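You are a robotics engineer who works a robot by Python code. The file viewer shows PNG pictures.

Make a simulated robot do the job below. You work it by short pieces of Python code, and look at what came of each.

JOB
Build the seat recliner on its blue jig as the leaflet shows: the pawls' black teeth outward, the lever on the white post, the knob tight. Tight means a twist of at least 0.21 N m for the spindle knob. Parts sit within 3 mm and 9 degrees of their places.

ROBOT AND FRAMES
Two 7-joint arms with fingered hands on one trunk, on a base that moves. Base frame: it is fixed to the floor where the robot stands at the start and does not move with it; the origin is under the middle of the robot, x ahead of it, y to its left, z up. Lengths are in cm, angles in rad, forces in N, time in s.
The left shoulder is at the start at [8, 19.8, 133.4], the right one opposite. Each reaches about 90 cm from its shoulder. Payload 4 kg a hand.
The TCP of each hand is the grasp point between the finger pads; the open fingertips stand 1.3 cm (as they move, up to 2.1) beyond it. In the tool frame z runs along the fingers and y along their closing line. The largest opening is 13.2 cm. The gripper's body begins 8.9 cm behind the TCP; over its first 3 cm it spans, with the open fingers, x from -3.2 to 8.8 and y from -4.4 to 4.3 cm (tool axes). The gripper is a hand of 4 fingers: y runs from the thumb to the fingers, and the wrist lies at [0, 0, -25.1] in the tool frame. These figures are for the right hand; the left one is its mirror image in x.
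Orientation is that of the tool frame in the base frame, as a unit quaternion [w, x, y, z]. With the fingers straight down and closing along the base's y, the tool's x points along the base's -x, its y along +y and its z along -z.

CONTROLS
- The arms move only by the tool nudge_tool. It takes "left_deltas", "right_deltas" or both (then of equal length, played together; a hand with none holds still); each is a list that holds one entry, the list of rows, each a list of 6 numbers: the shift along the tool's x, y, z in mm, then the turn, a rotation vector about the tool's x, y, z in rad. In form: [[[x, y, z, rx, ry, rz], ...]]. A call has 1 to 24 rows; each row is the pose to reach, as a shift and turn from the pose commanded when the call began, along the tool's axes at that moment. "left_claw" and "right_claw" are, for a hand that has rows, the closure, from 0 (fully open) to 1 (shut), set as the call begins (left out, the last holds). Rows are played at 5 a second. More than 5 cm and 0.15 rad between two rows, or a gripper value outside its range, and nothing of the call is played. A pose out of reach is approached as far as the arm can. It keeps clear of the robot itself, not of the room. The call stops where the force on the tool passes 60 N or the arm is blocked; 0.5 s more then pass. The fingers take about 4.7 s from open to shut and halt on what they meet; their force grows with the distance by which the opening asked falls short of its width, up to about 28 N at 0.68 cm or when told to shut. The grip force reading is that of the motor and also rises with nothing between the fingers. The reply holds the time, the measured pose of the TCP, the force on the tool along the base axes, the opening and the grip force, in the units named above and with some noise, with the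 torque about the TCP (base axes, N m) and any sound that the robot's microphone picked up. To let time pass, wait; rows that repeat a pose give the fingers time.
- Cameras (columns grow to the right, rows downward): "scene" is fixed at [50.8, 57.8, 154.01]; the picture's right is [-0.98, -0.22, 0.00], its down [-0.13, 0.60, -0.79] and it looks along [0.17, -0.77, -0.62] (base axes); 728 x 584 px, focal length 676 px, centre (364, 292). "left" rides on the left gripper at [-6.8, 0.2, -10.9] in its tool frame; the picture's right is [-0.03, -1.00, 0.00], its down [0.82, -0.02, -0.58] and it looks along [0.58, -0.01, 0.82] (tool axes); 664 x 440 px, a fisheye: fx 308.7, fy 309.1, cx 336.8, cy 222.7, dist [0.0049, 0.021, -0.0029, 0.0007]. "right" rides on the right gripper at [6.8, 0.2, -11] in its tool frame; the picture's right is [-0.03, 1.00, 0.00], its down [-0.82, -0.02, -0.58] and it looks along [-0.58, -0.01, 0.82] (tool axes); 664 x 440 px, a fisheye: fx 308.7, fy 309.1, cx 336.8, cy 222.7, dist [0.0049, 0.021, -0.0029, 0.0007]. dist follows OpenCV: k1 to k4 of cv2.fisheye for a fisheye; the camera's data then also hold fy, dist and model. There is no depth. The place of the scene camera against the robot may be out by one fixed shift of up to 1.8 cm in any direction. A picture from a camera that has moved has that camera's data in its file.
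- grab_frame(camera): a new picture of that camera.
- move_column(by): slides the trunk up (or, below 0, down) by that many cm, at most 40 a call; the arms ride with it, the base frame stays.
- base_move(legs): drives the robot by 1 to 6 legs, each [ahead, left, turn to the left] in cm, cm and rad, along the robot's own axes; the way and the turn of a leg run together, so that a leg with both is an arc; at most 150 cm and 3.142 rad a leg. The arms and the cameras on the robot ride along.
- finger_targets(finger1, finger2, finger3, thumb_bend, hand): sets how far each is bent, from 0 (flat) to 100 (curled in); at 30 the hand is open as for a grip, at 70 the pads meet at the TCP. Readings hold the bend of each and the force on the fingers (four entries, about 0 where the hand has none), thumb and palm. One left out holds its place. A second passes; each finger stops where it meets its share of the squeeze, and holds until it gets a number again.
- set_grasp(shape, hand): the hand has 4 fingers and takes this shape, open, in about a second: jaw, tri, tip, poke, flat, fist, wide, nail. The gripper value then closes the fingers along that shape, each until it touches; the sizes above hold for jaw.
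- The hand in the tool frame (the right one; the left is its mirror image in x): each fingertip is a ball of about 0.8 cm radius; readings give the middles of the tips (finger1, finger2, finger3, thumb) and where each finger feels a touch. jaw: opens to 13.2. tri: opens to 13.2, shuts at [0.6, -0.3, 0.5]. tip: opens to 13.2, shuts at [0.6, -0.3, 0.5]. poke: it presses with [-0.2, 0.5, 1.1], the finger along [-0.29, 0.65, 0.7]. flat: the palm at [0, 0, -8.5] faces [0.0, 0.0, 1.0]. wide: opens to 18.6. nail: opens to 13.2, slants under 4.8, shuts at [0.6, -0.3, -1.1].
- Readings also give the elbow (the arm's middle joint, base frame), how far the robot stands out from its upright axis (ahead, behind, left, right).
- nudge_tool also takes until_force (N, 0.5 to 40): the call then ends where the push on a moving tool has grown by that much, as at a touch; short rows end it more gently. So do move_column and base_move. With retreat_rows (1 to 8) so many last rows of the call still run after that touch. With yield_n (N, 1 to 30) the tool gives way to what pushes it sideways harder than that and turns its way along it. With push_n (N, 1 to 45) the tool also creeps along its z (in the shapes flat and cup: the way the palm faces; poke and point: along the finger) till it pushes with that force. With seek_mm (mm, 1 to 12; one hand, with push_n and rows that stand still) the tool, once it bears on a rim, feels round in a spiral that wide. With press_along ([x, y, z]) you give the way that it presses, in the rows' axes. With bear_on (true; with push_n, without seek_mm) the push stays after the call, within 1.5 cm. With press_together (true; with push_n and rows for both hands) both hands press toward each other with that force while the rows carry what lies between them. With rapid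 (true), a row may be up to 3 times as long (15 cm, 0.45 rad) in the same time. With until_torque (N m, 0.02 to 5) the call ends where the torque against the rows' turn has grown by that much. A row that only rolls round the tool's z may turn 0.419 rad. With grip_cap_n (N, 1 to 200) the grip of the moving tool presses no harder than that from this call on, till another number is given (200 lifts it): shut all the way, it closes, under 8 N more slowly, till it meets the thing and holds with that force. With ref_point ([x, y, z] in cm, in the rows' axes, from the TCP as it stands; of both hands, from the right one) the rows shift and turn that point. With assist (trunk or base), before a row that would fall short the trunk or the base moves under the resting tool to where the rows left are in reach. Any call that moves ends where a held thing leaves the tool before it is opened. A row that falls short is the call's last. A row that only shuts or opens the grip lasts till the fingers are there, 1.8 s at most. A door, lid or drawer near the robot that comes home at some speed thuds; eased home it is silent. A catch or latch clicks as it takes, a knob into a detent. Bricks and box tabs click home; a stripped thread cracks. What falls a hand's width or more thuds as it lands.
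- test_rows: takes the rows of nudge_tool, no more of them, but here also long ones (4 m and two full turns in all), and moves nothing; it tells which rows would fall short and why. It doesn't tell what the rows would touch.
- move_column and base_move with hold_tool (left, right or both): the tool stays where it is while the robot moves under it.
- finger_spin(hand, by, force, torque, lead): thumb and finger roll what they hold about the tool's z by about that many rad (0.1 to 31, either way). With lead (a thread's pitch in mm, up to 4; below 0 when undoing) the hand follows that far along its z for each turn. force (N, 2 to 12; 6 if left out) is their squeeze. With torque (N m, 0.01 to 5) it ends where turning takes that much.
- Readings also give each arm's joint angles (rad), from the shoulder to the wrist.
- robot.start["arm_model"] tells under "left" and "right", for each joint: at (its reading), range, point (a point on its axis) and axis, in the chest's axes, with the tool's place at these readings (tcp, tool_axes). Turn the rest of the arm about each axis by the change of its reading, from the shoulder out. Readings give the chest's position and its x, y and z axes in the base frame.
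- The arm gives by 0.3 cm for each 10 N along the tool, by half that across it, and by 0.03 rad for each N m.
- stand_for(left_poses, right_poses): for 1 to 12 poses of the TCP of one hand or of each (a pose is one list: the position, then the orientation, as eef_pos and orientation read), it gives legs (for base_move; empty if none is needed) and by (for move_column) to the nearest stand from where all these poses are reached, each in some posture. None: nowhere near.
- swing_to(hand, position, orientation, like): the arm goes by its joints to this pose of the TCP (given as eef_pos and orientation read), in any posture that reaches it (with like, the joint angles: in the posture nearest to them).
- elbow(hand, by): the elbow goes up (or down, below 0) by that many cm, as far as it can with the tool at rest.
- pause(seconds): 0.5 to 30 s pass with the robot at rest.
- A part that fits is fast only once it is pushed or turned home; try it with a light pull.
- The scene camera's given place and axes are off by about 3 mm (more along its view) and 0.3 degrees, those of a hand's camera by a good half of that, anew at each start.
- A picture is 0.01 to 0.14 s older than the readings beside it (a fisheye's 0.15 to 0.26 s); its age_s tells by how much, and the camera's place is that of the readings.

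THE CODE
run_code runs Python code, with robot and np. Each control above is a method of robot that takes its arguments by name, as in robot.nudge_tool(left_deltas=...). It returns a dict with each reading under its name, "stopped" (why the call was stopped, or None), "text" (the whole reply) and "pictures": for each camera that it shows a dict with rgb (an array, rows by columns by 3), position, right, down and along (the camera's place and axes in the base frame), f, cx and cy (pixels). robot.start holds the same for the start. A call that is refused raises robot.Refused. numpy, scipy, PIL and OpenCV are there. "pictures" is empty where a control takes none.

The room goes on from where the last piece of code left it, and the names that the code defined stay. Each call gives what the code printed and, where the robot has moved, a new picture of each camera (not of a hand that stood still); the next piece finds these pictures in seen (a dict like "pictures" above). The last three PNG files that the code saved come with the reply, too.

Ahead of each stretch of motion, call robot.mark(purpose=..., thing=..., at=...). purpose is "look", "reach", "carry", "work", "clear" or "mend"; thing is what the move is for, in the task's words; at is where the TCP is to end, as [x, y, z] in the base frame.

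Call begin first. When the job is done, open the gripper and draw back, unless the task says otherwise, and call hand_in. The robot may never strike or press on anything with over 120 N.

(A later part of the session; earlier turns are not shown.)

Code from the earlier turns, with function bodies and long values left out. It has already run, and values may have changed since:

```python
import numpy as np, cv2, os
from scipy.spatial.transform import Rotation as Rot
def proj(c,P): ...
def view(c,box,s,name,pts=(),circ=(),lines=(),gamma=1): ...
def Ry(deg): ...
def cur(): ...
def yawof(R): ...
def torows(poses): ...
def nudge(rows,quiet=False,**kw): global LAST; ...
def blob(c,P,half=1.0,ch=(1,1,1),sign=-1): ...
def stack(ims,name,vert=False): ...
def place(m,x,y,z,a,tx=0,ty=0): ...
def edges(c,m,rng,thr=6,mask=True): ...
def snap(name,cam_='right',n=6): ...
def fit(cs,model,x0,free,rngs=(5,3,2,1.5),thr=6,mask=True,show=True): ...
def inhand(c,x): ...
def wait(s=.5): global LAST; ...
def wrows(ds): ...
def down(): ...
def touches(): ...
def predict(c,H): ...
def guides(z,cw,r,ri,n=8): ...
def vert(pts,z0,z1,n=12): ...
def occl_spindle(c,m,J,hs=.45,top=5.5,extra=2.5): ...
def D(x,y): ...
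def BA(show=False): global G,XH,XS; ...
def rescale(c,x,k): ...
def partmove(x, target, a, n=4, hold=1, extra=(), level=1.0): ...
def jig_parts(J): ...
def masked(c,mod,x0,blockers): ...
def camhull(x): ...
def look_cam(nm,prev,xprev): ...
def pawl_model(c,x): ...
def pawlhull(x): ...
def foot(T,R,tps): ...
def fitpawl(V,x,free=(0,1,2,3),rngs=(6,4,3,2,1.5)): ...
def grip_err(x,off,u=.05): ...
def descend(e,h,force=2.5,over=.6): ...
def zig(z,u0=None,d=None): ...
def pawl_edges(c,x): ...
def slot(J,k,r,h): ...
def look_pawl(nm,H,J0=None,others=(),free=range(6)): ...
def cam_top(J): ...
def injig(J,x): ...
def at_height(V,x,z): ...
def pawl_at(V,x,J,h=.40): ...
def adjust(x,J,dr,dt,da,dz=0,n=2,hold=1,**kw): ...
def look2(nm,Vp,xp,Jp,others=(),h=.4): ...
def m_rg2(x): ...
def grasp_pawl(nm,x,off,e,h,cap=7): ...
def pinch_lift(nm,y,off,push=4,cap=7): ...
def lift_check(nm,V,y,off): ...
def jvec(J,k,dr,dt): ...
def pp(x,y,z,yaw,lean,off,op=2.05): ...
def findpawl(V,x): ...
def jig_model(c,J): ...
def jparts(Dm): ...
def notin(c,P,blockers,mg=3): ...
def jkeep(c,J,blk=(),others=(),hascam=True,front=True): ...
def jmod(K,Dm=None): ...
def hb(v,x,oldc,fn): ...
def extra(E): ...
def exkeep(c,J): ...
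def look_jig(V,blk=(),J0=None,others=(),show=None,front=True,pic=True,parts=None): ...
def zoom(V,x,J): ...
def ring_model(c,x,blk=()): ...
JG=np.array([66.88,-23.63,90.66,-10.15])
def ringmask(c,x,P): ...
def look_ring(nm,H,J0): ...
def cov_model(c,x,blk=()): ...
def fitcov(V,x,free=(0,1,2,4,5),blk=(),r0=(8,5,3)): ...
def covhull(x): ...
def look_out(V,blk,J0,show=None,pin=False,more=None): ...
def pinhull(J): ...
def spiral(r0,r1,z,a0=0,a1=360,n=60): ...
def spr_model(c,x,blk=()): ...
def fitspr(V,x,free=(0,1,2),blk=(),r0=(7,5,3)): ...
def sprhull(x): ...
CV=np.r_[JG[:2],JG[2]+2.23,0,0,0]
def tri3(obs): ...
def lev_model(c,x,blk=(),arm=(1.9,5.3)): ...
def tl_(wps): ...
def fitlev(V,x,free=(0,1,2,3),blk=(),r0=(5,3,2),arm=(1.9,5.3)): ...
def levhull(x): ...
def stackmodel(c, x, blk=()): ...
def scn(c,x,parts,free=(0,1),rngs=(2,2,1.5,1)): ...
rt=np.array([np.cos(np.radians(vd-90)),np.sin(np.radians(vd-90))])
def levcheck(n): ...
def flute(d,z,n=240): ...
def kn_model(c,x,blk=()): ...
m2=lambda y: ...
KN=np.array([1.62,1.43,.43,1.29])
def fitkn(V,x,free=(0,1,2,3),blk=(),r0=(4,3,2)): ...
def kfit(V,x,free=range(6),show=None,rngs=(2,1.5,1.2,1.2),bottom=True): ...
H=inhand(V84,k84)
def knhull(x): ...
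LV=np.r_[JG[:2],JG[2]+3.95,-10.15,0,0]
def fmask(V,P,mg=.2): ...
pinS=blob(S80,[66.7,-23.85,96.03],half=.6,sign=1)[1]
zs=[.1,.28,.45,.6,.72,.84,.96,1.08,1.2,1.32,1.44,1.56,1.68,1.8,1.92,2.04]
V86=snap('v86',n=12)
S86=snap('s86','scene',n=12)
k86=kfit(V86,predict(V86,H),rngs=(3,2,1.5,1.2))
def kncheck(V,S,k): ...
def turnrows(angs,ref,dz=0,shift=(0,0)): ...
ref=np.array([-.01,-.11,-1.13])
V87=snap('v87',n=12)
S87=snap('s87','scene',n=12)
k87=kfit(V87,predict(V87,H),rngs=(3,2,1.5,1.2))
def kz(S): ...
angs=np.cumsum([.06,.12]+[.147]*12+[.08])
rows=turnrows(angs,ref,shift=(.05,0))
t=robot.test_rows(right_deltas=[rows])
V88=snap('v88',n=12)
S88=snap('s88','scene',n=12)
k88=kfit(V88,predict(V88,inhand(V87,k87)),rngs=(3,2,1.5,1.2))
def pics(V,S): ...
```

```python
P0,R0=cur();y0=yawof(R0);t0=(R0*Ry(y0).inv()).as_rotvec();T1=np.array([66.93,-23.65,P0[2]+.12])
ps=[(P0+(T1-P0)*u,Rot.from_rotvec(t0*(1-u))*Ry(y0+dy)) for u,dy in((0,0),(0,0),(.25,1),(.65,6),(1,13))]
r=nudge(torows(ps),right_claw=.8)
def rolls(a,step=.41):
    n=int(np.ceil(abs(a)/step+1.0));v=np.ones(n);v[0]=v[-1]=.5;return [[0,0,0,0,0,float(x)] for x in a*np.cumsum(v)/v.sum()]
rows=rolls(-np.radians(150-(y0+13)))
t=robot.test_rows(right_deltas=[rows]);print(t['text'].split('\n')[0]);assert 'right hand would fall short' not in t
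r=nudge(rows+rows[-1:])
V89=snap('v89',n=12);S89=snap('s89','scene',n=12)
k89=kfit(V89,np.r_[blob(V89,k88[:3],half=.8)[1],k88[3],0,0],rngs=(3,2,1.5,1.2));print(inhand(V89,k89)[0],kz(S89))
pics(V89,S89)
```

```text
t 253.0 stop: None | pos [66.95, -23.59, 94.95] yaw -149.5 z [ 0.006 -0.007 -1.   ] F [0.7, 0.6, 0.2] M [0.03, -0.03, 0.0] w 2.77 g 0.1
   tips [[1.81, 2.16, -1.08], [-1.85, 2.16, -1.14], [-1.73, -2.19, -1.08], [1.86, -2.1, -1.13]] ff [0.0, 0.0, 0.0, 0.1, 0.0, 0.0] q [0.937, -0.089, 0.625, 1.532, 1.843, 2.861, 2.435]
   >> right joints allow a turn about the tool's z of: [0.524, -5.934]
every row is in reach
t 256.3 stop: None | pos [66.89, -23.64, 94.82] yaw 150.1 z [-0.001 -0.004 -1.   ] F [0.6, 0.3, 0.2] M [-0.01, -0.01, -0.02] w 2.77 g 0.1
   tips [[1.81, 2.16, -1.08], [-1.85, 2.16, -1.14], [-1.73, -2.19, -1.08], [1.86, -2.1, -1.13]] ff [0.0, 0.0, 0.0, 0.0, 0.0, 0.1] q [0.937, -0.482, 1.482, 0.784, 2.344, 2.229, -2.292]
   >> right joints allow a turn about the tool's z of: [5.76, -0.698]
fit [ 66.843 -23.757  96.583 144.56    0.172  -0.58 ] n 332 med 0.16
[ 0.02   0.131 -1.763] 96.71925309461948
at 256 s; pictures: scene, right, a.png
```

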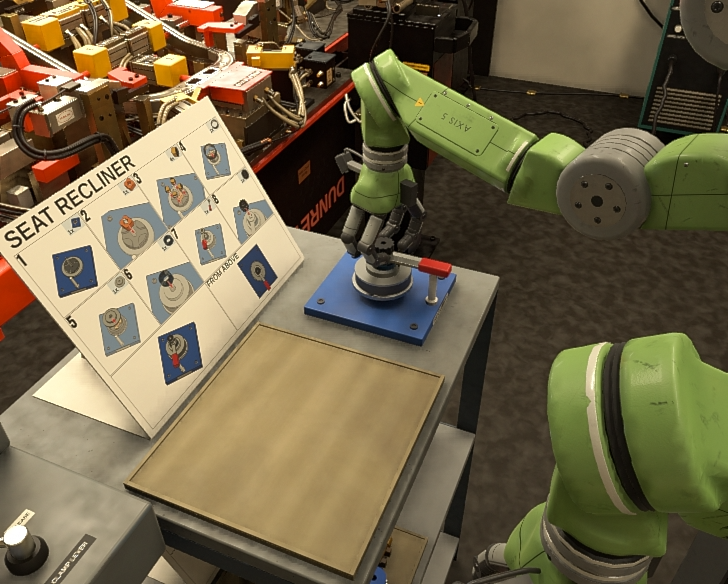

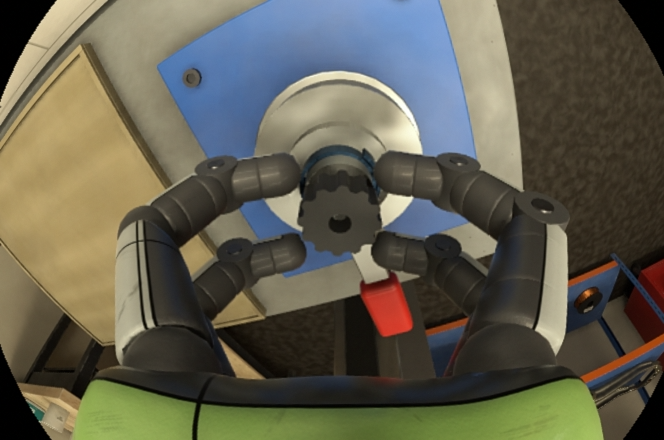

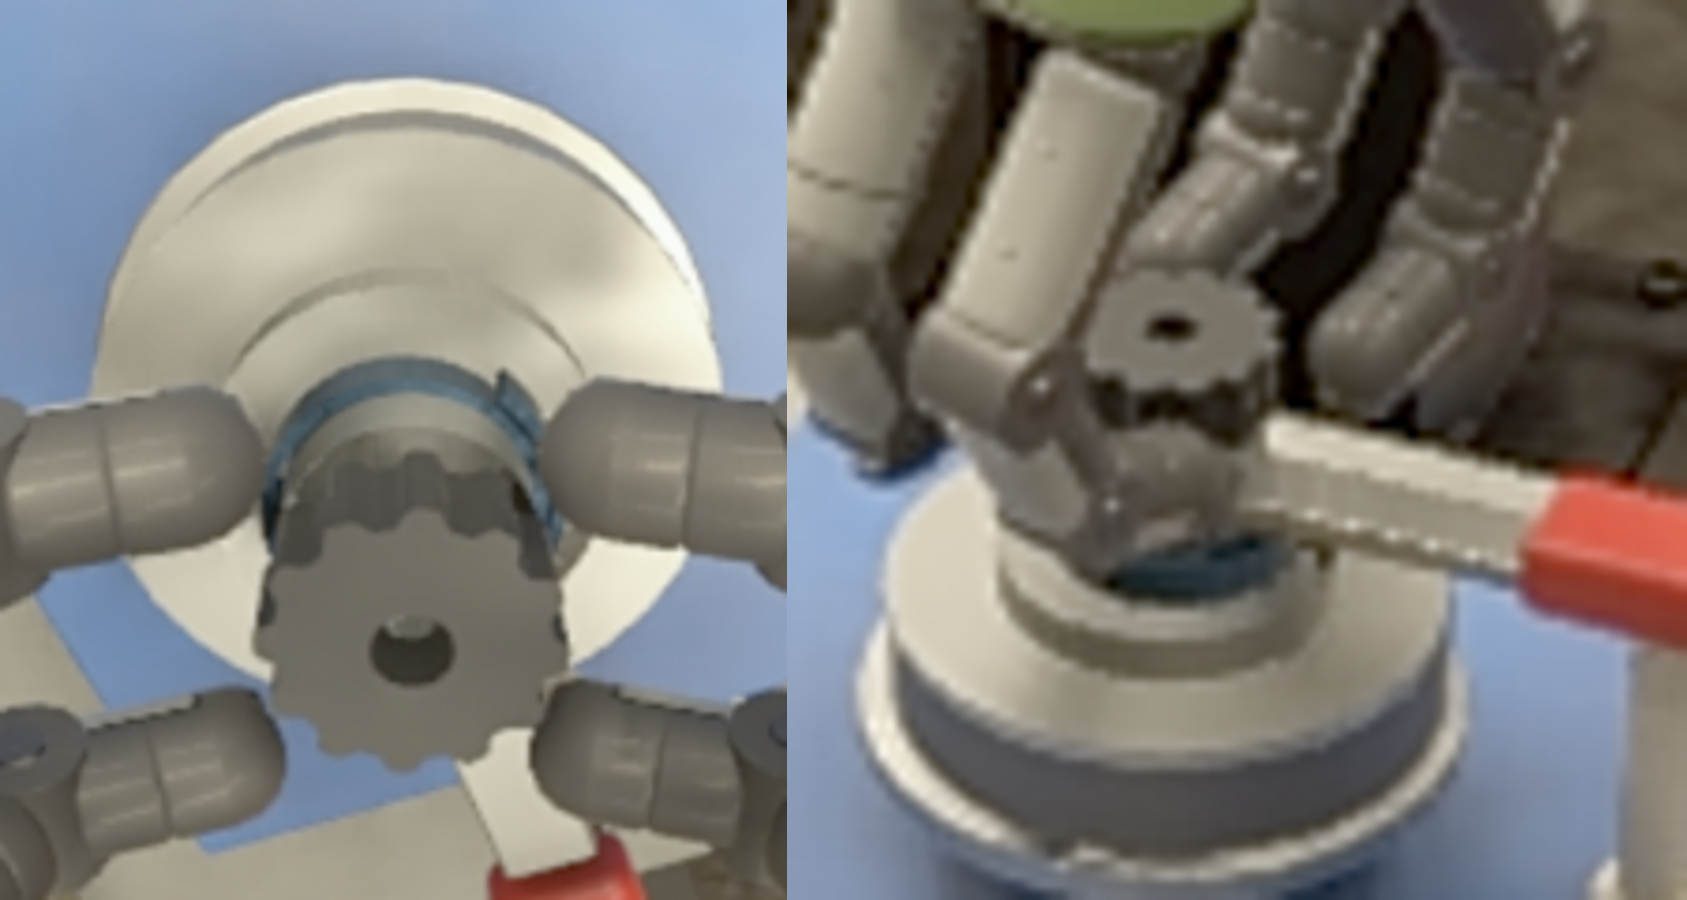

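```python
r=nudge([[0,.3,-.8,0,0,0]]*2,right_claw=1.0,grip_cap_n=6)
if min(r['right_finger forces'][i] for i in(0,1,2,4))<2:r=nudge([[0]*6]*2)
rows=rolls(5.45,.33)
r=nudge(rows,push_n=2,until_torque=.13)
V90=snap('v90',n=12);S90=snap('s90','scene',n=12)
k90=kfit(V90,predict(V90,inhand(V89,k89)),rngs=(5,4,3,2,1.5,1.2));print(inhand(V90,k90)[0],predict(V90,inhand(V89,k89))[3],kz(S90))
pics(V90,S90)
```

```text
t 258.3 stop: None | pos [66.9, -23.54, 94.89] yaw 150.0 z [-0.003 -0.003 -1.   ] F [-1.5, 1.0, -0.3] M [0.03, -0.02, -0.02] w 0.65 g 4.7
   tips [[1.82, 1.41, -1.12], [-1.85, 0.9, -1.12], [-1.84, -0.66, -1.08], [1.96, -1.21, -1.1]] ff [5.3, 3.9, 3.1, 0.0, 3.4, 0.0] q [0.935, -0.485, 1.484, 0.785, 2.342, 2.232, -2.29]
   >> right_touch: [[1.37, 1.01, -0.85], [-1.27, 0.7, -1.02], [-1.21, -0.43, -1.15], [1.48, -0.91, -1.08]]
   >> right joints allow a turn about the tool's z of: [5.76, -0.698]
t 262.4 stop: None | pos [66.84, -23.65, 94.64] yaw -162.4 z [-0.001 -0.004 -1.   ] F [-3.6, -0.2, 2.4] M [0.01, -0.02, 0.04] w 0.54 g 5.7
   tips [[1.77, 1.34, -1.03], [-1.76, 0.85, -1.19], [-1.84, -0.66, -1.08], [1.89, -1.11, -1.11]] ff [5.2, 5.5, 7.1, 0.0, 5.6, 0.0] q [0.937, -0.066, 0.583, 1.552, 1.82, 2.882, 2.637]
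   >> right_touch: [[1.4, 0.87, -1.04], [-1.35, 0.59, -1.15], [-1.43, -0.45, -1.11], [1.34, -0.75, -1.03]]
   >> right joints allow a turn about the tool's z of: [0.349, -6.109]
fit [  66.939  -23.719   96.438 -164.28     0.059    0.074] n 303 med 0.17
[ 0.069  0.103 -1.798] -167.92895454719456 96.60949216907593
at 262 s; pictures: scene, right, a.png
```

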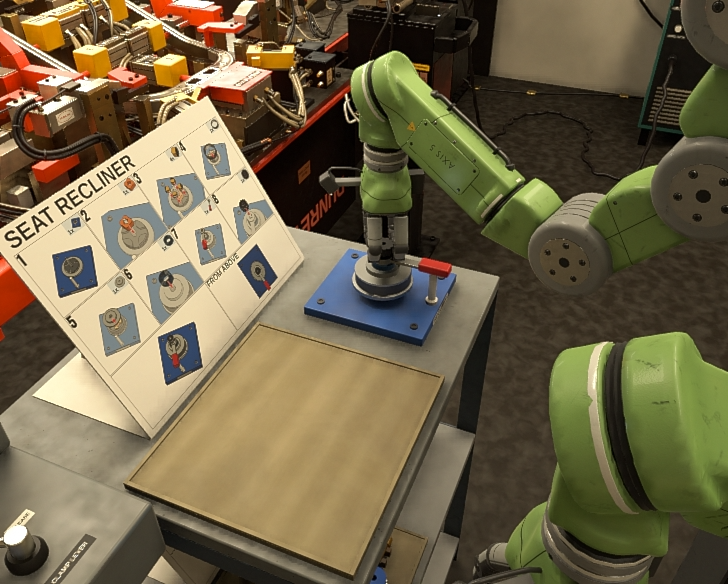

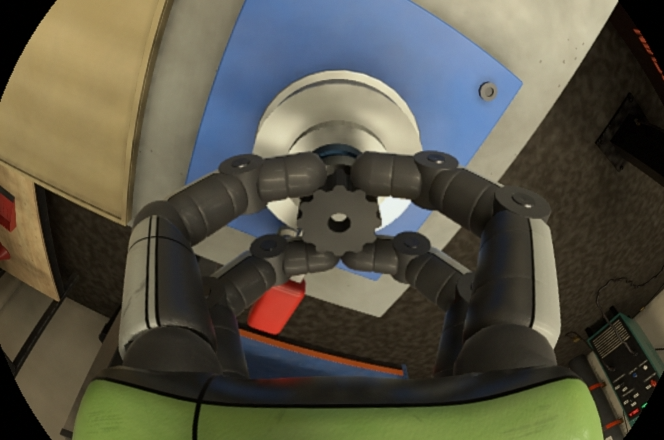

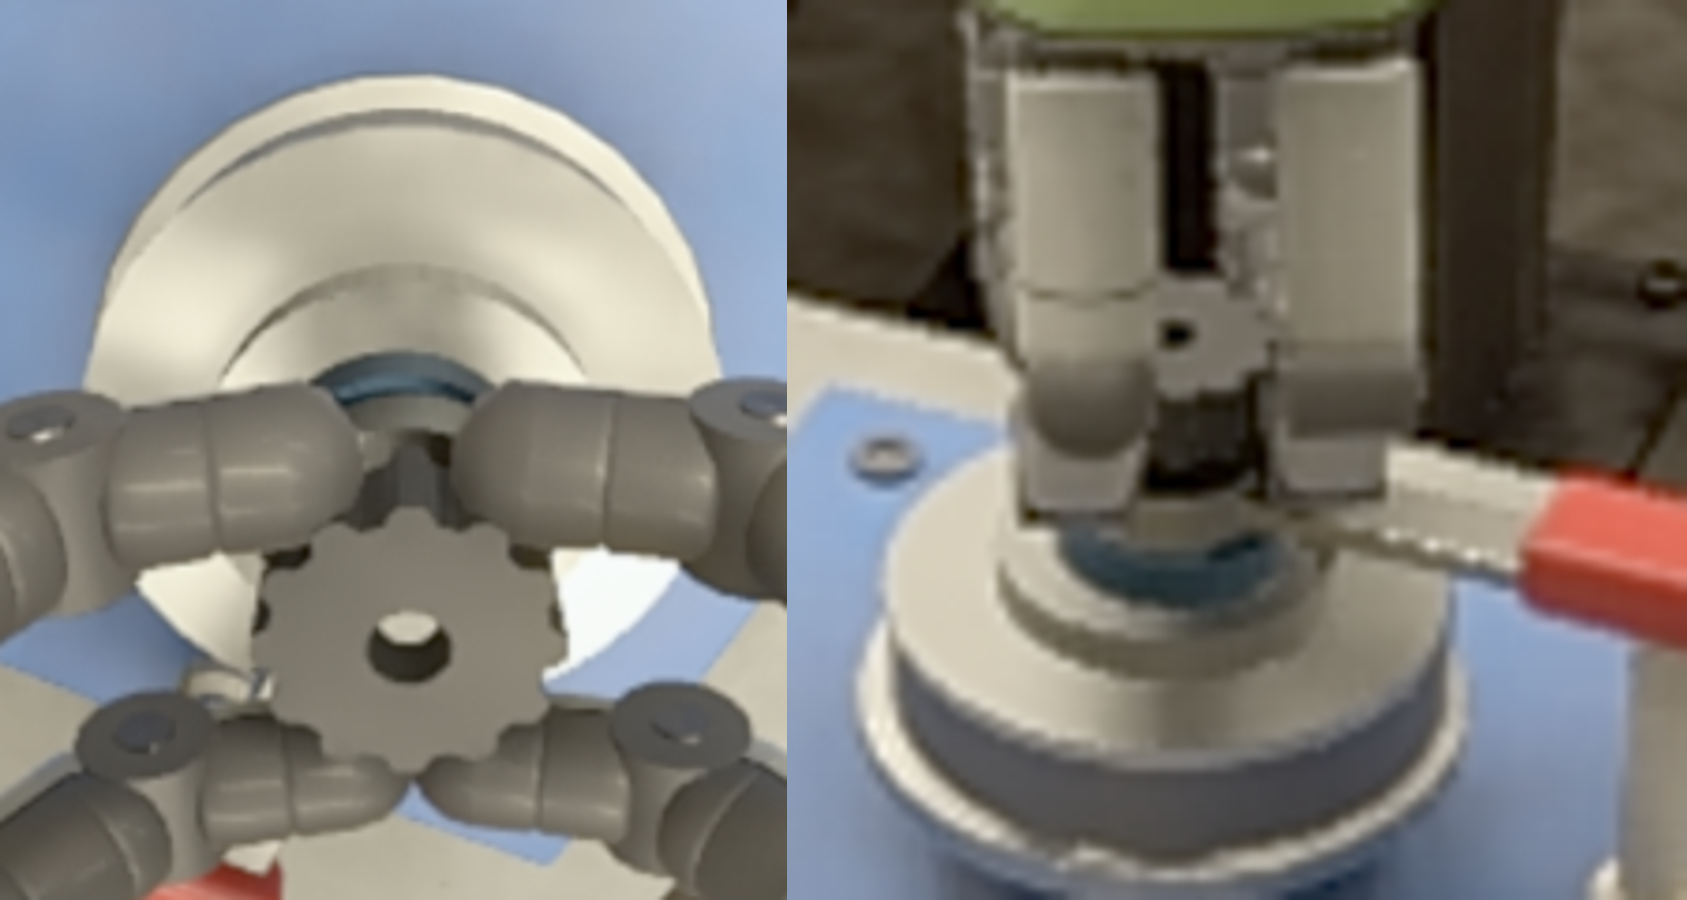

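```python
def stroke(n,up=.15,back=5.45,cap=6,step=.3,tq=.13):
    rows=[[0,0,0,0,0,0]]*2+[[0,0,-5*up,0,0,0]]+[[0,0,-10*up]+x[3:] for x in rolls(-back)]
    r=nudge(rows,right_claw=.82)
    if r['stopped']:return
    r=nudge([[0]*6]*2,right_claw=1.0,grip_cap_n=cap)
    Va=snap('v%da'%n,n=6)
    r=nudge(rolls(5.45,step),push_n=2,until_torque=tq)
    V=snap('v%d'%n,n=12);S=snap('s%d'%n,'scene',n=12)
    out=[]
    for c in(Va,V):
        P=blob(c,c['tcp']+c['R'].apply([.05,.1,-1.7]),half=.8)[1] if 0 else c['tcp']+c['R'].apply([.05,.1,-1.7])
        best=None
        for a in range(0,30,6):
            m=flute(KN,0);y=fit([c],lambda y:place(m,*y),np.r_[P,a,0,0],[0,1,2,3],rngs=(4,3,2,1.5),thr=2,show=False)
            e,n_,ok=edges(c,place(m,*y),2,2);sc=(np.abs(((proj(c,place(m,*y)[0])-e)*n_).sum(1))[ok]<.4).sum()
            if best is None or sc>best[0]:best=(sc,y)
        y=best[1];out.append(y);print('knob',y[:4],'in hand',inhand(c,y)[0],'rel angle %.1f'%((y[3]-yawof(c['R']))%30),best[0])
    print('z',kz(S));pics(V,S);return V,S,out[1]
V91,S91,k91=stroke(91)
```

```text
t 268.1 stop: None | pos [66.88, -23.64, 94.81] yaw 150.3 z [ 0.006 -0.008 -1.   ] F [-0.3, 0.6, -0.5] M [-0.02, 0.02, 0.01] w 2.55 g 0.1
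   tips [[1.81, 1.96, -1.16], [-1.75, 1.97, -1.15], [-1.83, -1.98, -1.12], [1.82, -1.99, -1.1]] ff [0.0, 0.1, 0.0, 0.0, 0.1, 0.0] q [0.937, -0.485, 1.473, 0.803, 2.34, 2.232, -2.299]
   >> right joints allow a turn about the tool's z of: [5.76, -0.698]
t 269.6 stop: None | pos [66.86, -23.59, 94.68] yaw 150.0 z [ 0.001 -0.002 -1.   ] F [-0.7, -1.0, 0.4] M [0.01, 0.03, -0.01] w 0.91 g 4.0
   tips [[1.86, 1.28, -1.07], [-1.75, 1.01, -1.2], [-1.82, -0.93, -1.11], [1.84, -1.43, -1.11]] ff [3.8, 2.3, 2.4, 0.0, 2.6, 0.0] q [0.939, -0.485, 1.471, 0.803, 2.342, 2.234, -2.295]
   >> left_mean force: [0.03, 0.05, -0.04]
   >> right_mean force: [-0.13, -0.37, 0.1]
   >> right_touch: [[1.43, 0.84, -1.02], [-1.3, 0.72, -0.96], [-1.29, -0.65, -1.09], [1.3, -1.02, -1.04]]
   >> right joints allow a turn about the tool's z of: [5.76, -0.698]
t 274.1 stop: None | pos [66.85, -23.67, 94.51] yaw -162.4 z [ 0.005 -0.003 -1.   ] F [-0.4, -3.2, 2.2] M [0.04, 0.04, 0.03] w 0.82 g 5.8
   tips [[1.74, 1.17, -1.2], [-1.77, 0.95, -1.16], [-1.79, -0.81, -1.2], [1.8, -1.29, -1.2]] ff [7.1, 3.9, 6.3, 0.0, 3.9, 0.0] q [0.941, -0.059, 0.565, 1.566, 1.826, 2.882, 2.637]
   >> right_touch: [[1.36, 0.85, -1.23], [-1.3, 0.65, -1.19], [-1.28, -0.6, -1.15], [1.35, -0.92, -1.17]]
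   >> right joints allow a turn about the tool's z of: [0.349, -6.109]
knob [ 66.891 -23.66   96.492  15.034] in hand [ 0.067  0.047 -1.812] rel angle 15.1 89
knob [ 66.904 -23.692  96.406   6.806] in hand [ 0.051  0.046 -1.896] rel angle 19.2 67
z 96.52393107493792
at 274 s; pictures: scene, a.png
```

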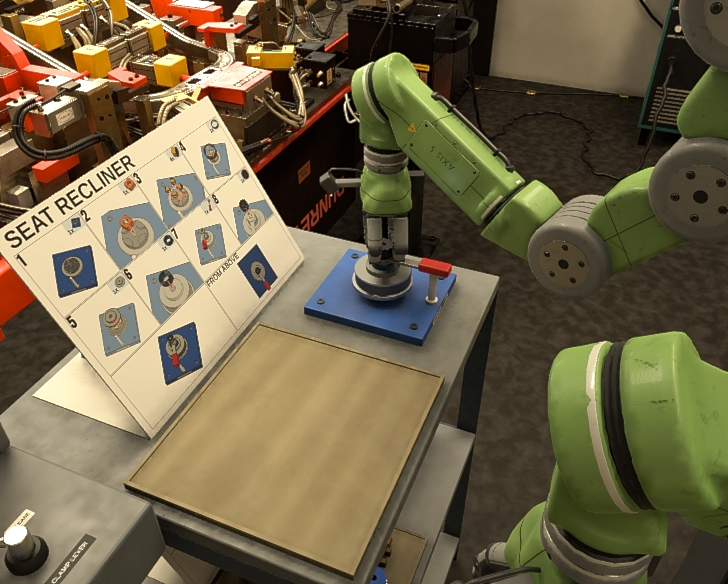

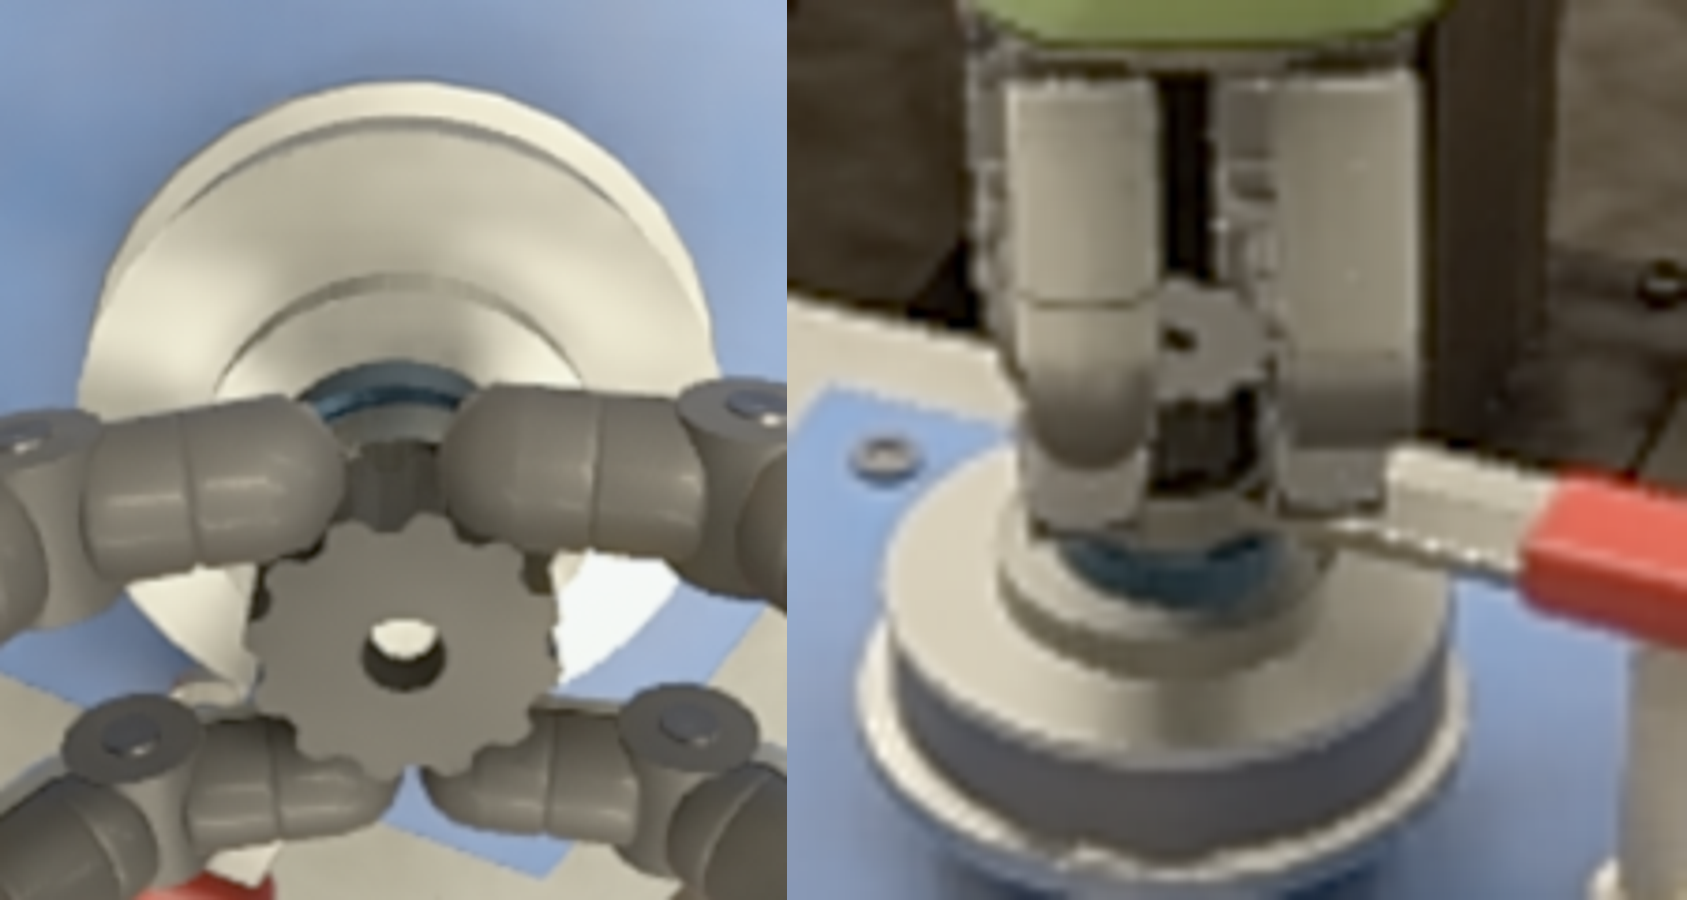

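```python
V92,S92,k92=stroke(92,up=.25,step=.24)
```

```text
t 279.1 stop: None | pos [66.78, -23.64, 94.7] yaw 150.3 z [ 0.006 -0.002 -1.   ] F [0.4, 0.5, 0.3] M [-0.01, 0.06, -0.03] w 2.48 g 0.1
   tips [[1.75, 2.03, -1.12], [-1.82, 1.9, -1.09], [-1.72, -2.06, -1.1], [1.84, -1.92, -1.08]] ff [0.0, 0.1, 0.1, 0.0, 0.0, 0.0] q [0.942, -0.492, 1.485, 0.775, 2.368, 2.196, -2.281]
   >> right joints allow a turn about the tool's z of: [5.76, -0.698]
t 280.8 stop: None | pos [66.76, -23.67, 94.67] yaw 150.2 z [ 0.006 -0.002 -1.   ] F [-1.4, 0.9, 0.9] M [-0.01, -0.02, -0.01] w 0.76 g 3.7
   tips [[1.76, 1.27, -1.06], [-1.75, 0.85, -1.06], [-1.81, -0.93, -1.13], [1.79, -1.38, -1.08]] ff [4.1, 4.0, 3.7, 0.0, 4.1, 0.0] q [0.942, -0.492, 1.484, 0.777, 2.37, 2.196, -2.278]
   >> left_mean force: [0.02, -0.08, -0.17]
   >> right_mean force: [-0.61, 0.17, 0.06]
   >> right_touch: [[1.24, 0.89, -1.18], [-1.28, 0.52, -1.15], [-1.29, -0.54, -1.09], [1.48, -0.97, -1.11]]
   >> right joints allow a turn about the tool's z of: [5.76, -0.698]
t 285.7 stop: stopped in row 22 (right hand): the torque grew by the amount asked; the commanded pose is now the measured one | pos [66.94, -23.85, 94.41] yaw -123.7 z [ 0.003 -0.01  -1.   ] F [0.6, -2.4, 1.0] M [0.03, 0.0, 0.06] w 0.65 g 5.7
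   tips [[1.82, 1.06, -1.23], [-1.79, 0.68, -1.08], [-1.81, -0.66, -1.16], [1.84, -1.27, -1.23]] ff [11.1, 7.2, 11.4, 0.0, 6.1, 0.0] q [0.941, -0.077, 0.588, 1.538, 1.909, 2.786, 2.053]
   >> right_touch: [[1.42, 0.82, -1.21], [-1.34, 0.51, -1.19], [-1.4, -0.44, -1.13], [1.38, -0.85, -1.23]]
   >> right joints allow a turn about the tool's z of: [0.873, -5.585]
   >> stopped in row 22 (right hand): the torque grew by the amount asked; the commanded pose is now the measured one
knob [ 66.798 -23.703  96.441   5.98 ] in hand [ 0.06   0.007 -1.771] rel angle 5.8 82
knob [ 66.969 -23.768  96.349  14.324] in hand [ 0.072 -0.006 -1.94 ] rel angle 18.0 70
z 96.4804432954279
at 286 s; pictures: scene, right, a.png
```

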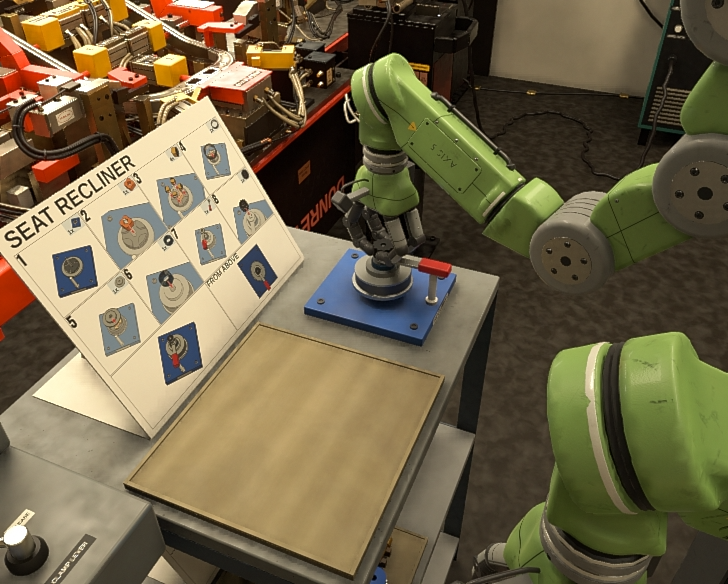

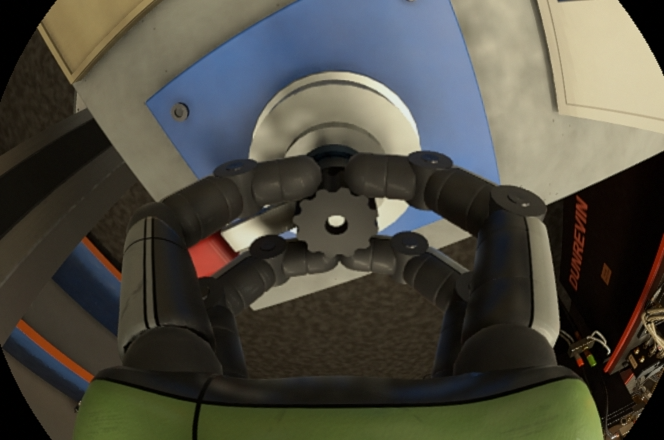

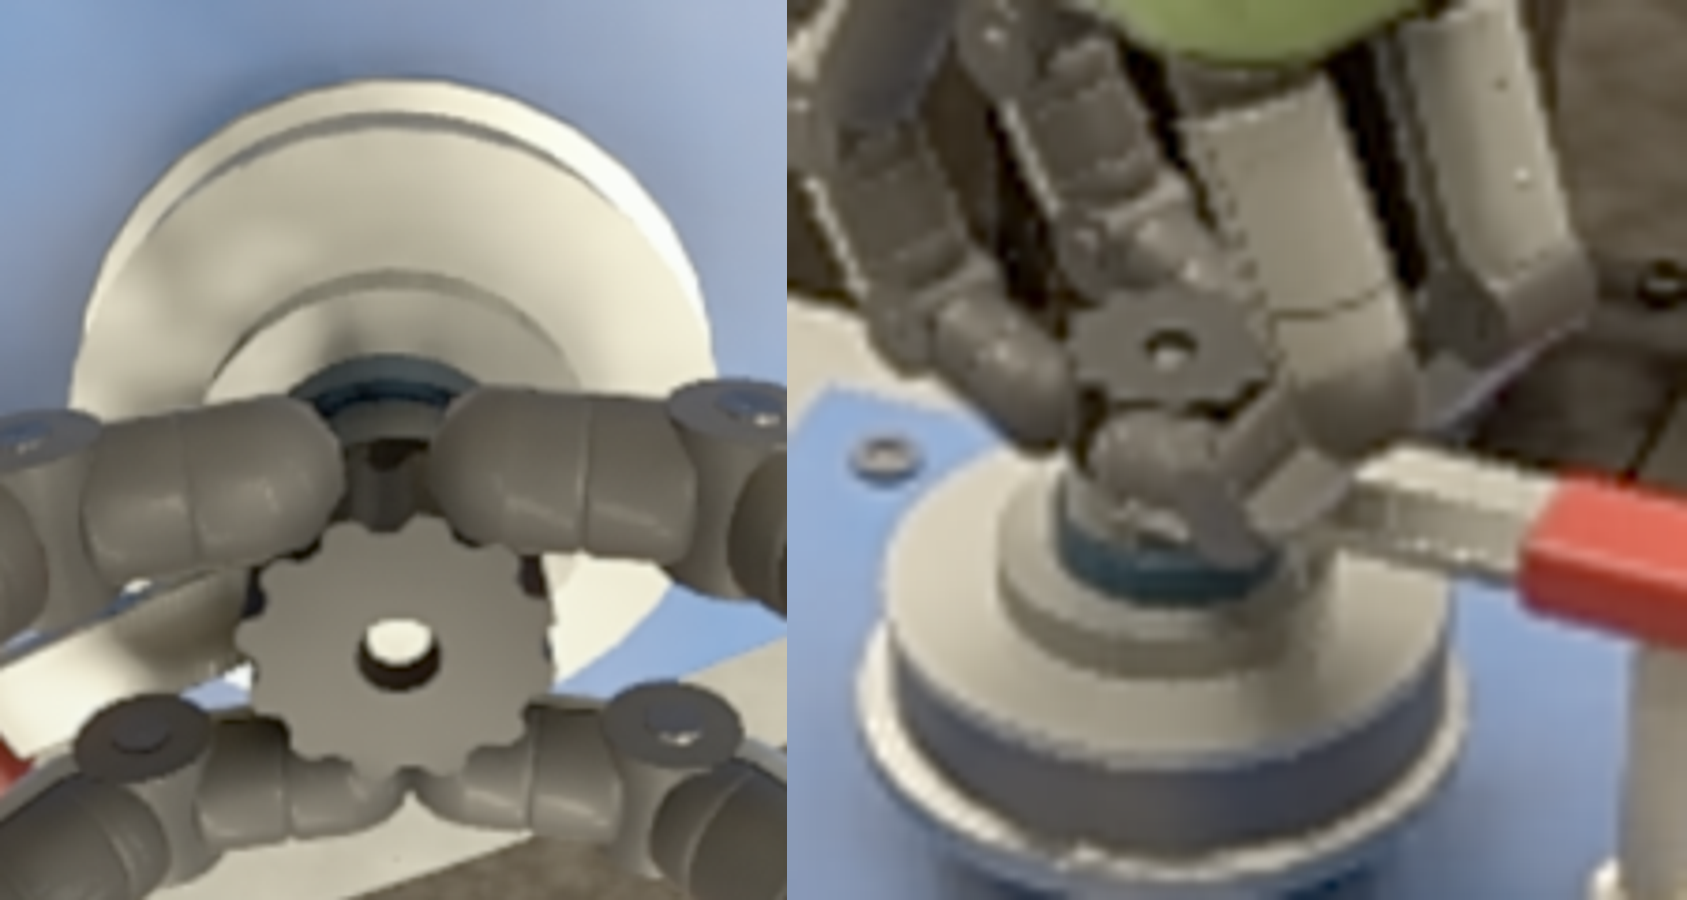

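```python
k92=kfit(V92,k92)
r=nudge([[0]*6]*1,right_claw=1.0,grip_cap_n=13)
rows=[[0,0,0,0,0,float(a)] for a in np.arange(1,25)*.03]
r=nudge(rows,until_torque=.26)
V93=snap('v93',n=12);S93=snap('s93','scene',n=12)
p=predict(V93,inhand(V92,k92));k93=kfit(V93,p+[0,0,0,4,0,0],rngs=(4,3,2,1.5,1.2),show='b.png');print('knob turned',k93[3]-k92[3],'hand turned',p[3]-k92[3])
pics(V93,S93)
```

```text
fit [ 66.973 -23.767  96.352  14.372   0.055   0.075] n 301 med 0.16
t 286.3 stop: None | pos [66.95, -23.85, 94.36] yaw -123.8 z [ 0.001 -0.006 -1.   ] F [1.3, -1.8, 0.0] M [0.04, -0.02, 0.04] w 0.53 g 13.1
   tips [[1.8, 0.97, -1.29], [-1.78, 0.69, -1.21], [-1.78, -0.61, -1.29], [1.88, -1.25, -1.22]] ff [17.1, 12.6, 17.5, 0.1, 9.0, 0.0] q [0.941, -0.077, 0.586, 1.538, 1.911, 2.787, 2.053]
   >> left_mean force: [-0.01, -0.02, 0.18]
   >> right_mean force: [0.76, -1.84, 0.41]
   >> right_touch: [[1.4, 0.75, -1.24], [-1.43, 0.24, -1.12], [-1.4, -0.34, -1.27], [1.41, -0.93, -1.21]]
   >> right joints allow a turn about the tool's z of: [0.873, -5.585]
t 289.9 stop: stopped in row 8 (right hand): the torque grew by the amount asked; the commanded pose is now the measured one | pos [66.93, -23.83, 94.38] yaw -135.4 z [ 0.004 -0.009 -1.   ] F [-1.5, -1.7, -0.5] M [0.06, -0.01, 0.19] w 0.4 g 13.0
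   tips [[1.77, 0.84, -1.3], [-1.85, 0.75, -1.2], [-1.81, -0.45, -1.22], [1.82, -1.22, -1.21]] ff [28.2, 15.6, 35.5, 0.0, 16.0, 0.0] q [0.939, -0.08, 0.59, 1.527, 1.936, 2.758, 2.283]
   >> right_touch: [[1.39, 0.6, -1.31], [-1.48, 0.4, -1.26], [-1.49, -0.28, -1.11], [1.33, -0.89, -1.17]]
   >> right joints allow a turn about the tool's z of: [0.698, -5.76]
   >> stopped in row 8 (right hand): the torque grew by the amount asked; the commanded pose is now the measured one
fit [ 66.938 -23.784  96.331   9.211   0.046   0.461] n 276 med 0.17
knob turned -5.160421431423609 hand turned -11.744959966110166
at 290 s; pictures: scene, right, b.png, a.png
```

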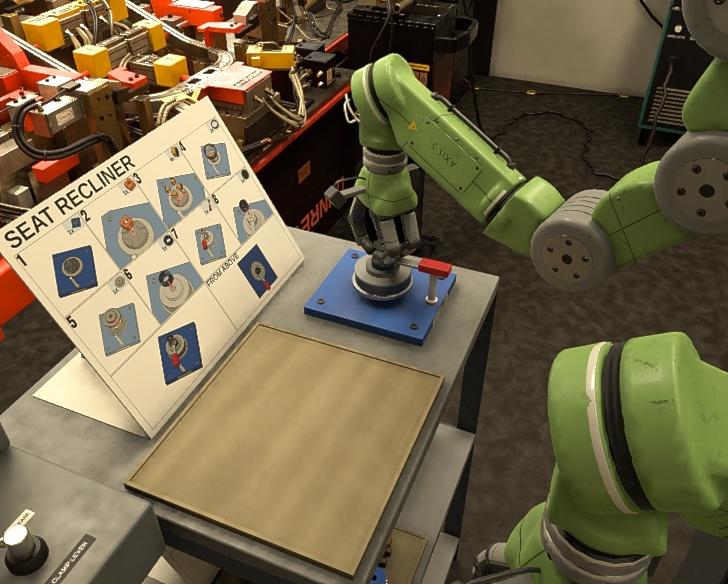

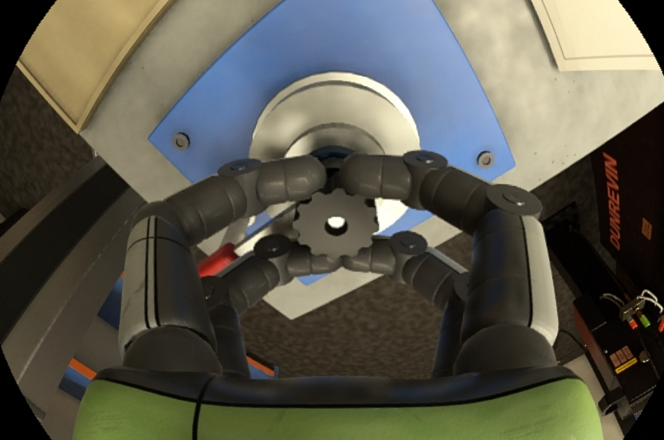

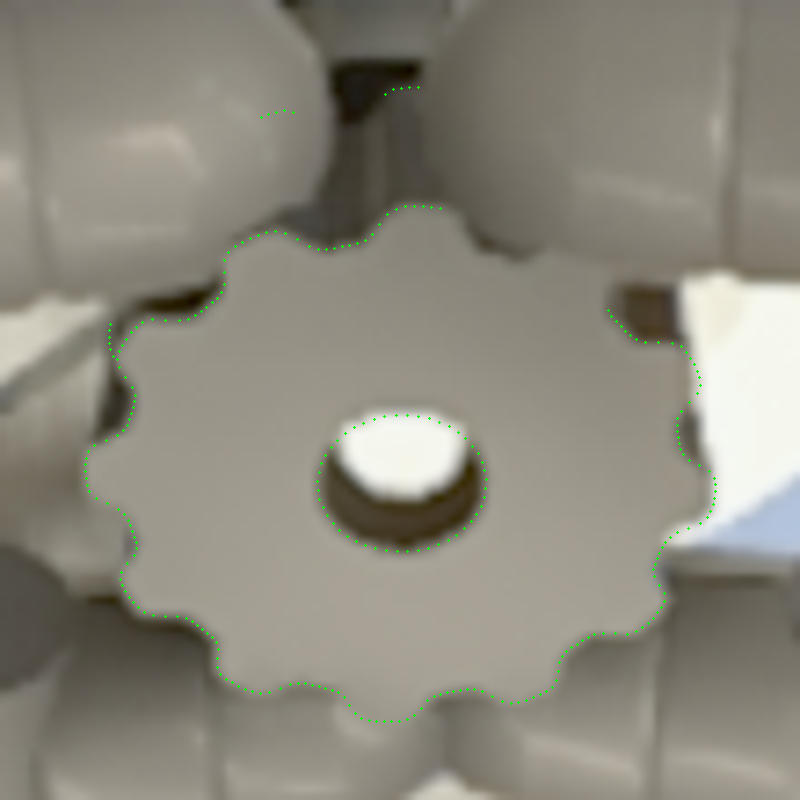

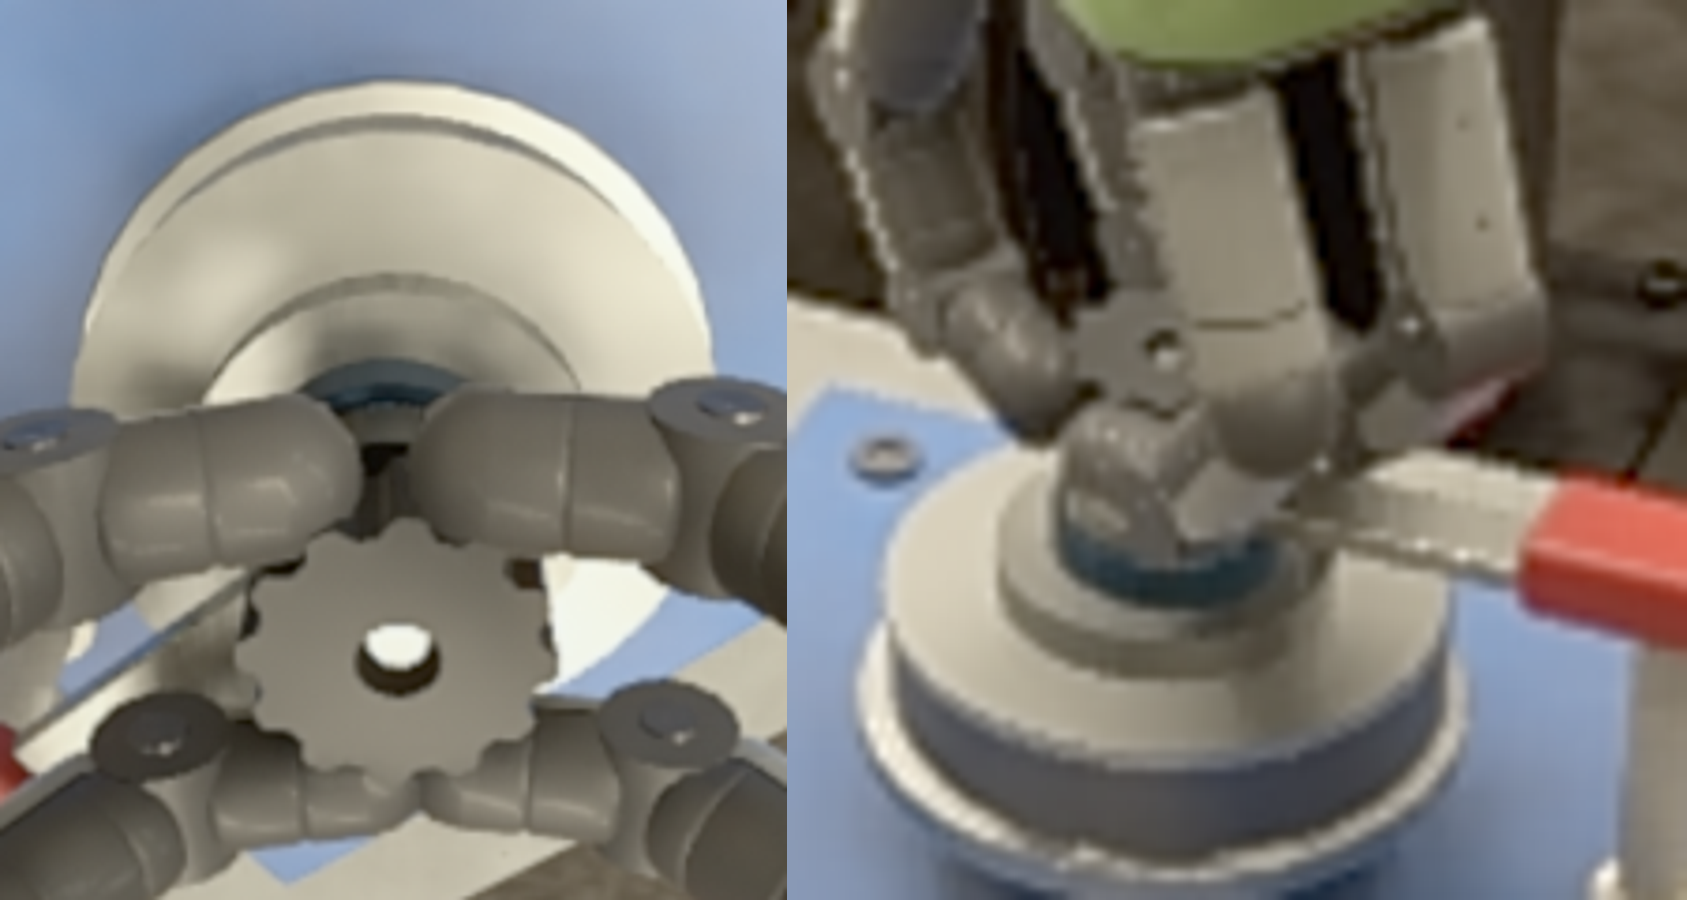

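```python
r=nudge([[0,0,0,0,0,.01],[0,0,0,0,0,.018],[0,0,0,0,0,.018]],until_torque=.2)
ms=[r['right_moment'][2]]
for i in range(5):
    g=robot.grab_frame(camera='right')
    if 'right_moment' in g:ms.append(g['right_moment'][2])
print(ms)
V94=snap('v94',n=10);k94=kfit(V94,k93,rngs=(3,2,1.5,1.2));print('knob turned',k94[3]-k93[3])
print(r['text'])
```

```text
t 290.7 stop: None | pos [66.92, -23.83, 94.38] yaw -136.0 z [-0.    -0.004 -1.   ] F [0.9, -2.5, 0.2] M [0.06, -0.02, 0.22] w 0.4 g 12.6
   tips [[1.77, 0.84, -1.3], [-1.85, 0.75, -1.2], [-1.81, -0.45, -1.22], [1.82, -1.22, -1.21]] ff [29.0, 15.4, 36.1, 0.0, 15.5, 0.0] q [0.941, -0.084, 0.595, 1.518, 1.95, 2.742, 2.307]
   >> right_touch: [[1.41, 0.65, -1.31], [-1.5, 0.36, -1.17], [-1.47, -0.33, -1.27], [1.4, -0.85, -1.19]]
   >> right joints allow a turn about the tool's z of: [0.698, -5.76]
[0.22]
fit [ 66.941 -23.798  96.328   9.499   0.278   0.391] n 285 med 0.19
knob turned 0.2873240934149006
time_s: 290.7
left_eef_pos: [43.19, 34.1, 102.74]
left_orientation: [0.0, -0.242, 0.97, 0.001]
left_force: [0.2, -0.6, -0.5]
left_moment: [0.02, 0.02, -0.04]
left_width: 13.17
left_gripper_force: 0.0
left_shape: jaw
left_bend: [30.0, 30.0, 30.0, 30.0]
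left_finger forces: [0.1, 0.1, 0.1, 0.1, 0.0, 0.1]
left_fingertips: [[-1.79, 7.37, 0.52], [1.77, 7.39, 0.51], [1.75, -7.43, 0.51], [-1.83, -7.36, 0.57]]
left_joint angles: [-0.293, -0.813, 1.541, 1.314, 1.913, 2.791, -2.506]
left_elbow: [14.7, 28.57, 117.09]
right_eef_pos: [66.92, -23.83, 94.38]
right_orientation: [0.002, 0.927, 0.375, -0.001]
right_force: [0.9, -2.5, 0.2]
right_moment: [0.06, -0.02, 0.22]
right_width: 0.4
right_gripper_force: 12.6
right_shape: nail
right_bend: [75.0, 75.0, 76.0, 57.0]
right_finger forces: [29.0, 15.4, 36.1, 0.0, 15.5, 0.0]
right_fingertips: [[1.77, 0.84, -1.3], [-1.85, 0.75, -1.2], [-1.81, -0.45, -1.22], [1.82, -1.22, -1.21]]
right_touch: [[1.41, 0.65, -1.31], [-1.5, 0.36, -1.17], [-1.47, -0.33, -1.27], [1.4, -0.85, -1.19]]
right_joint angles: [0.941, -0.084, 0.595, 1.518, 1.95, 2.742, 2.307]
right_elbow: [40.67, -11.0, 109.11]
right joints allow a turn about the tool's z of: [0.698, -5.76]
trunk travel left (down, up): [-79.6, 4.4]
robot x, y, heading: [15.22, 7.19, 0.485]
stands out: [46.8, 27.5, 30.0, 58.1]
chest position: [15.59, 7.0, 138.96]
chest axes: [[0.8826, 0.4701, -0.0012], [-0.4701, 0.8826, 0.0012], [0.0017, -0.0005, 1.0]]
at 291 s; pictures: scene
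```

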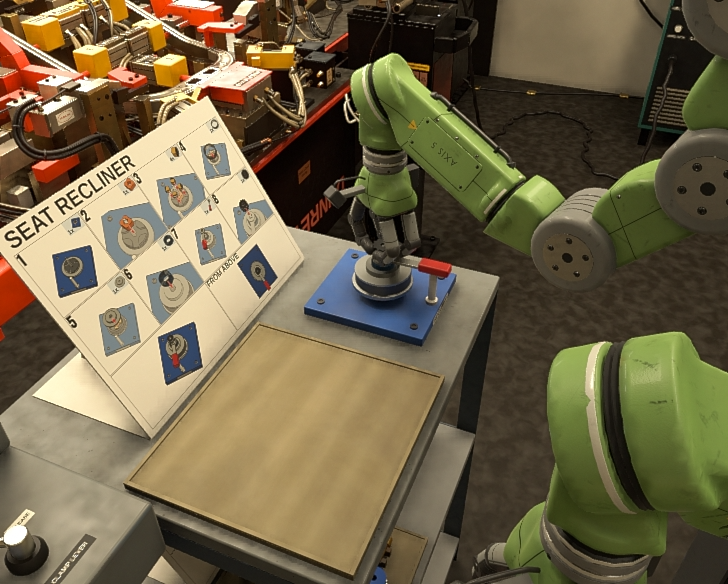

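```python
r=nudge([[0,0,0,0,0,a] for a in(.02,.04,.06,.075)],until_torque=.13)
V95=snap('v95',n=10);k95=kfit(V95,k94+[0,0,0,-1,0,0],rngs=(3,2,1.5,1.2),show='a.png');print('knob turned',k95[3]-k94[3])
```

```text
t 292.0 stop: None | pos [66.91, -23.82, 94.38] yaw -140.4 z [ 0.    -0.006 -1.   ] F [4.1, -0.8, 0.1] M [-0.03, 0.0, 0.34] w 0.4 g 13.2
   tips [[1.77, 0.84, -1.3], [-1.85, 0.75, -1.2], [-1.81, -0.45, -1.22], [1.82, -1.22, -1.21]] ff [32.3, 15.3, 37.0, 0.1, 14.9, 0.0] q [0.941, -0.075, 0.578, 1.532, 1.941, 2.752, 2.37]
   >> right_touch: [[1.35, 0.74, -1.3], [-1.53, 0.4, -1.21], [-1.49, -0.31, -1.17], [1.37, -0.88, -1.22]]
   >> right joints allow a turn about the tool's z of: [0.698, -5.76]
fit [ 66.927 -23.781  96.325   6.208   0.211   0.554] n 282 med 0.18
knob turned -3.290505024720604
at 292 s; pictures: scene, right, a.png
```

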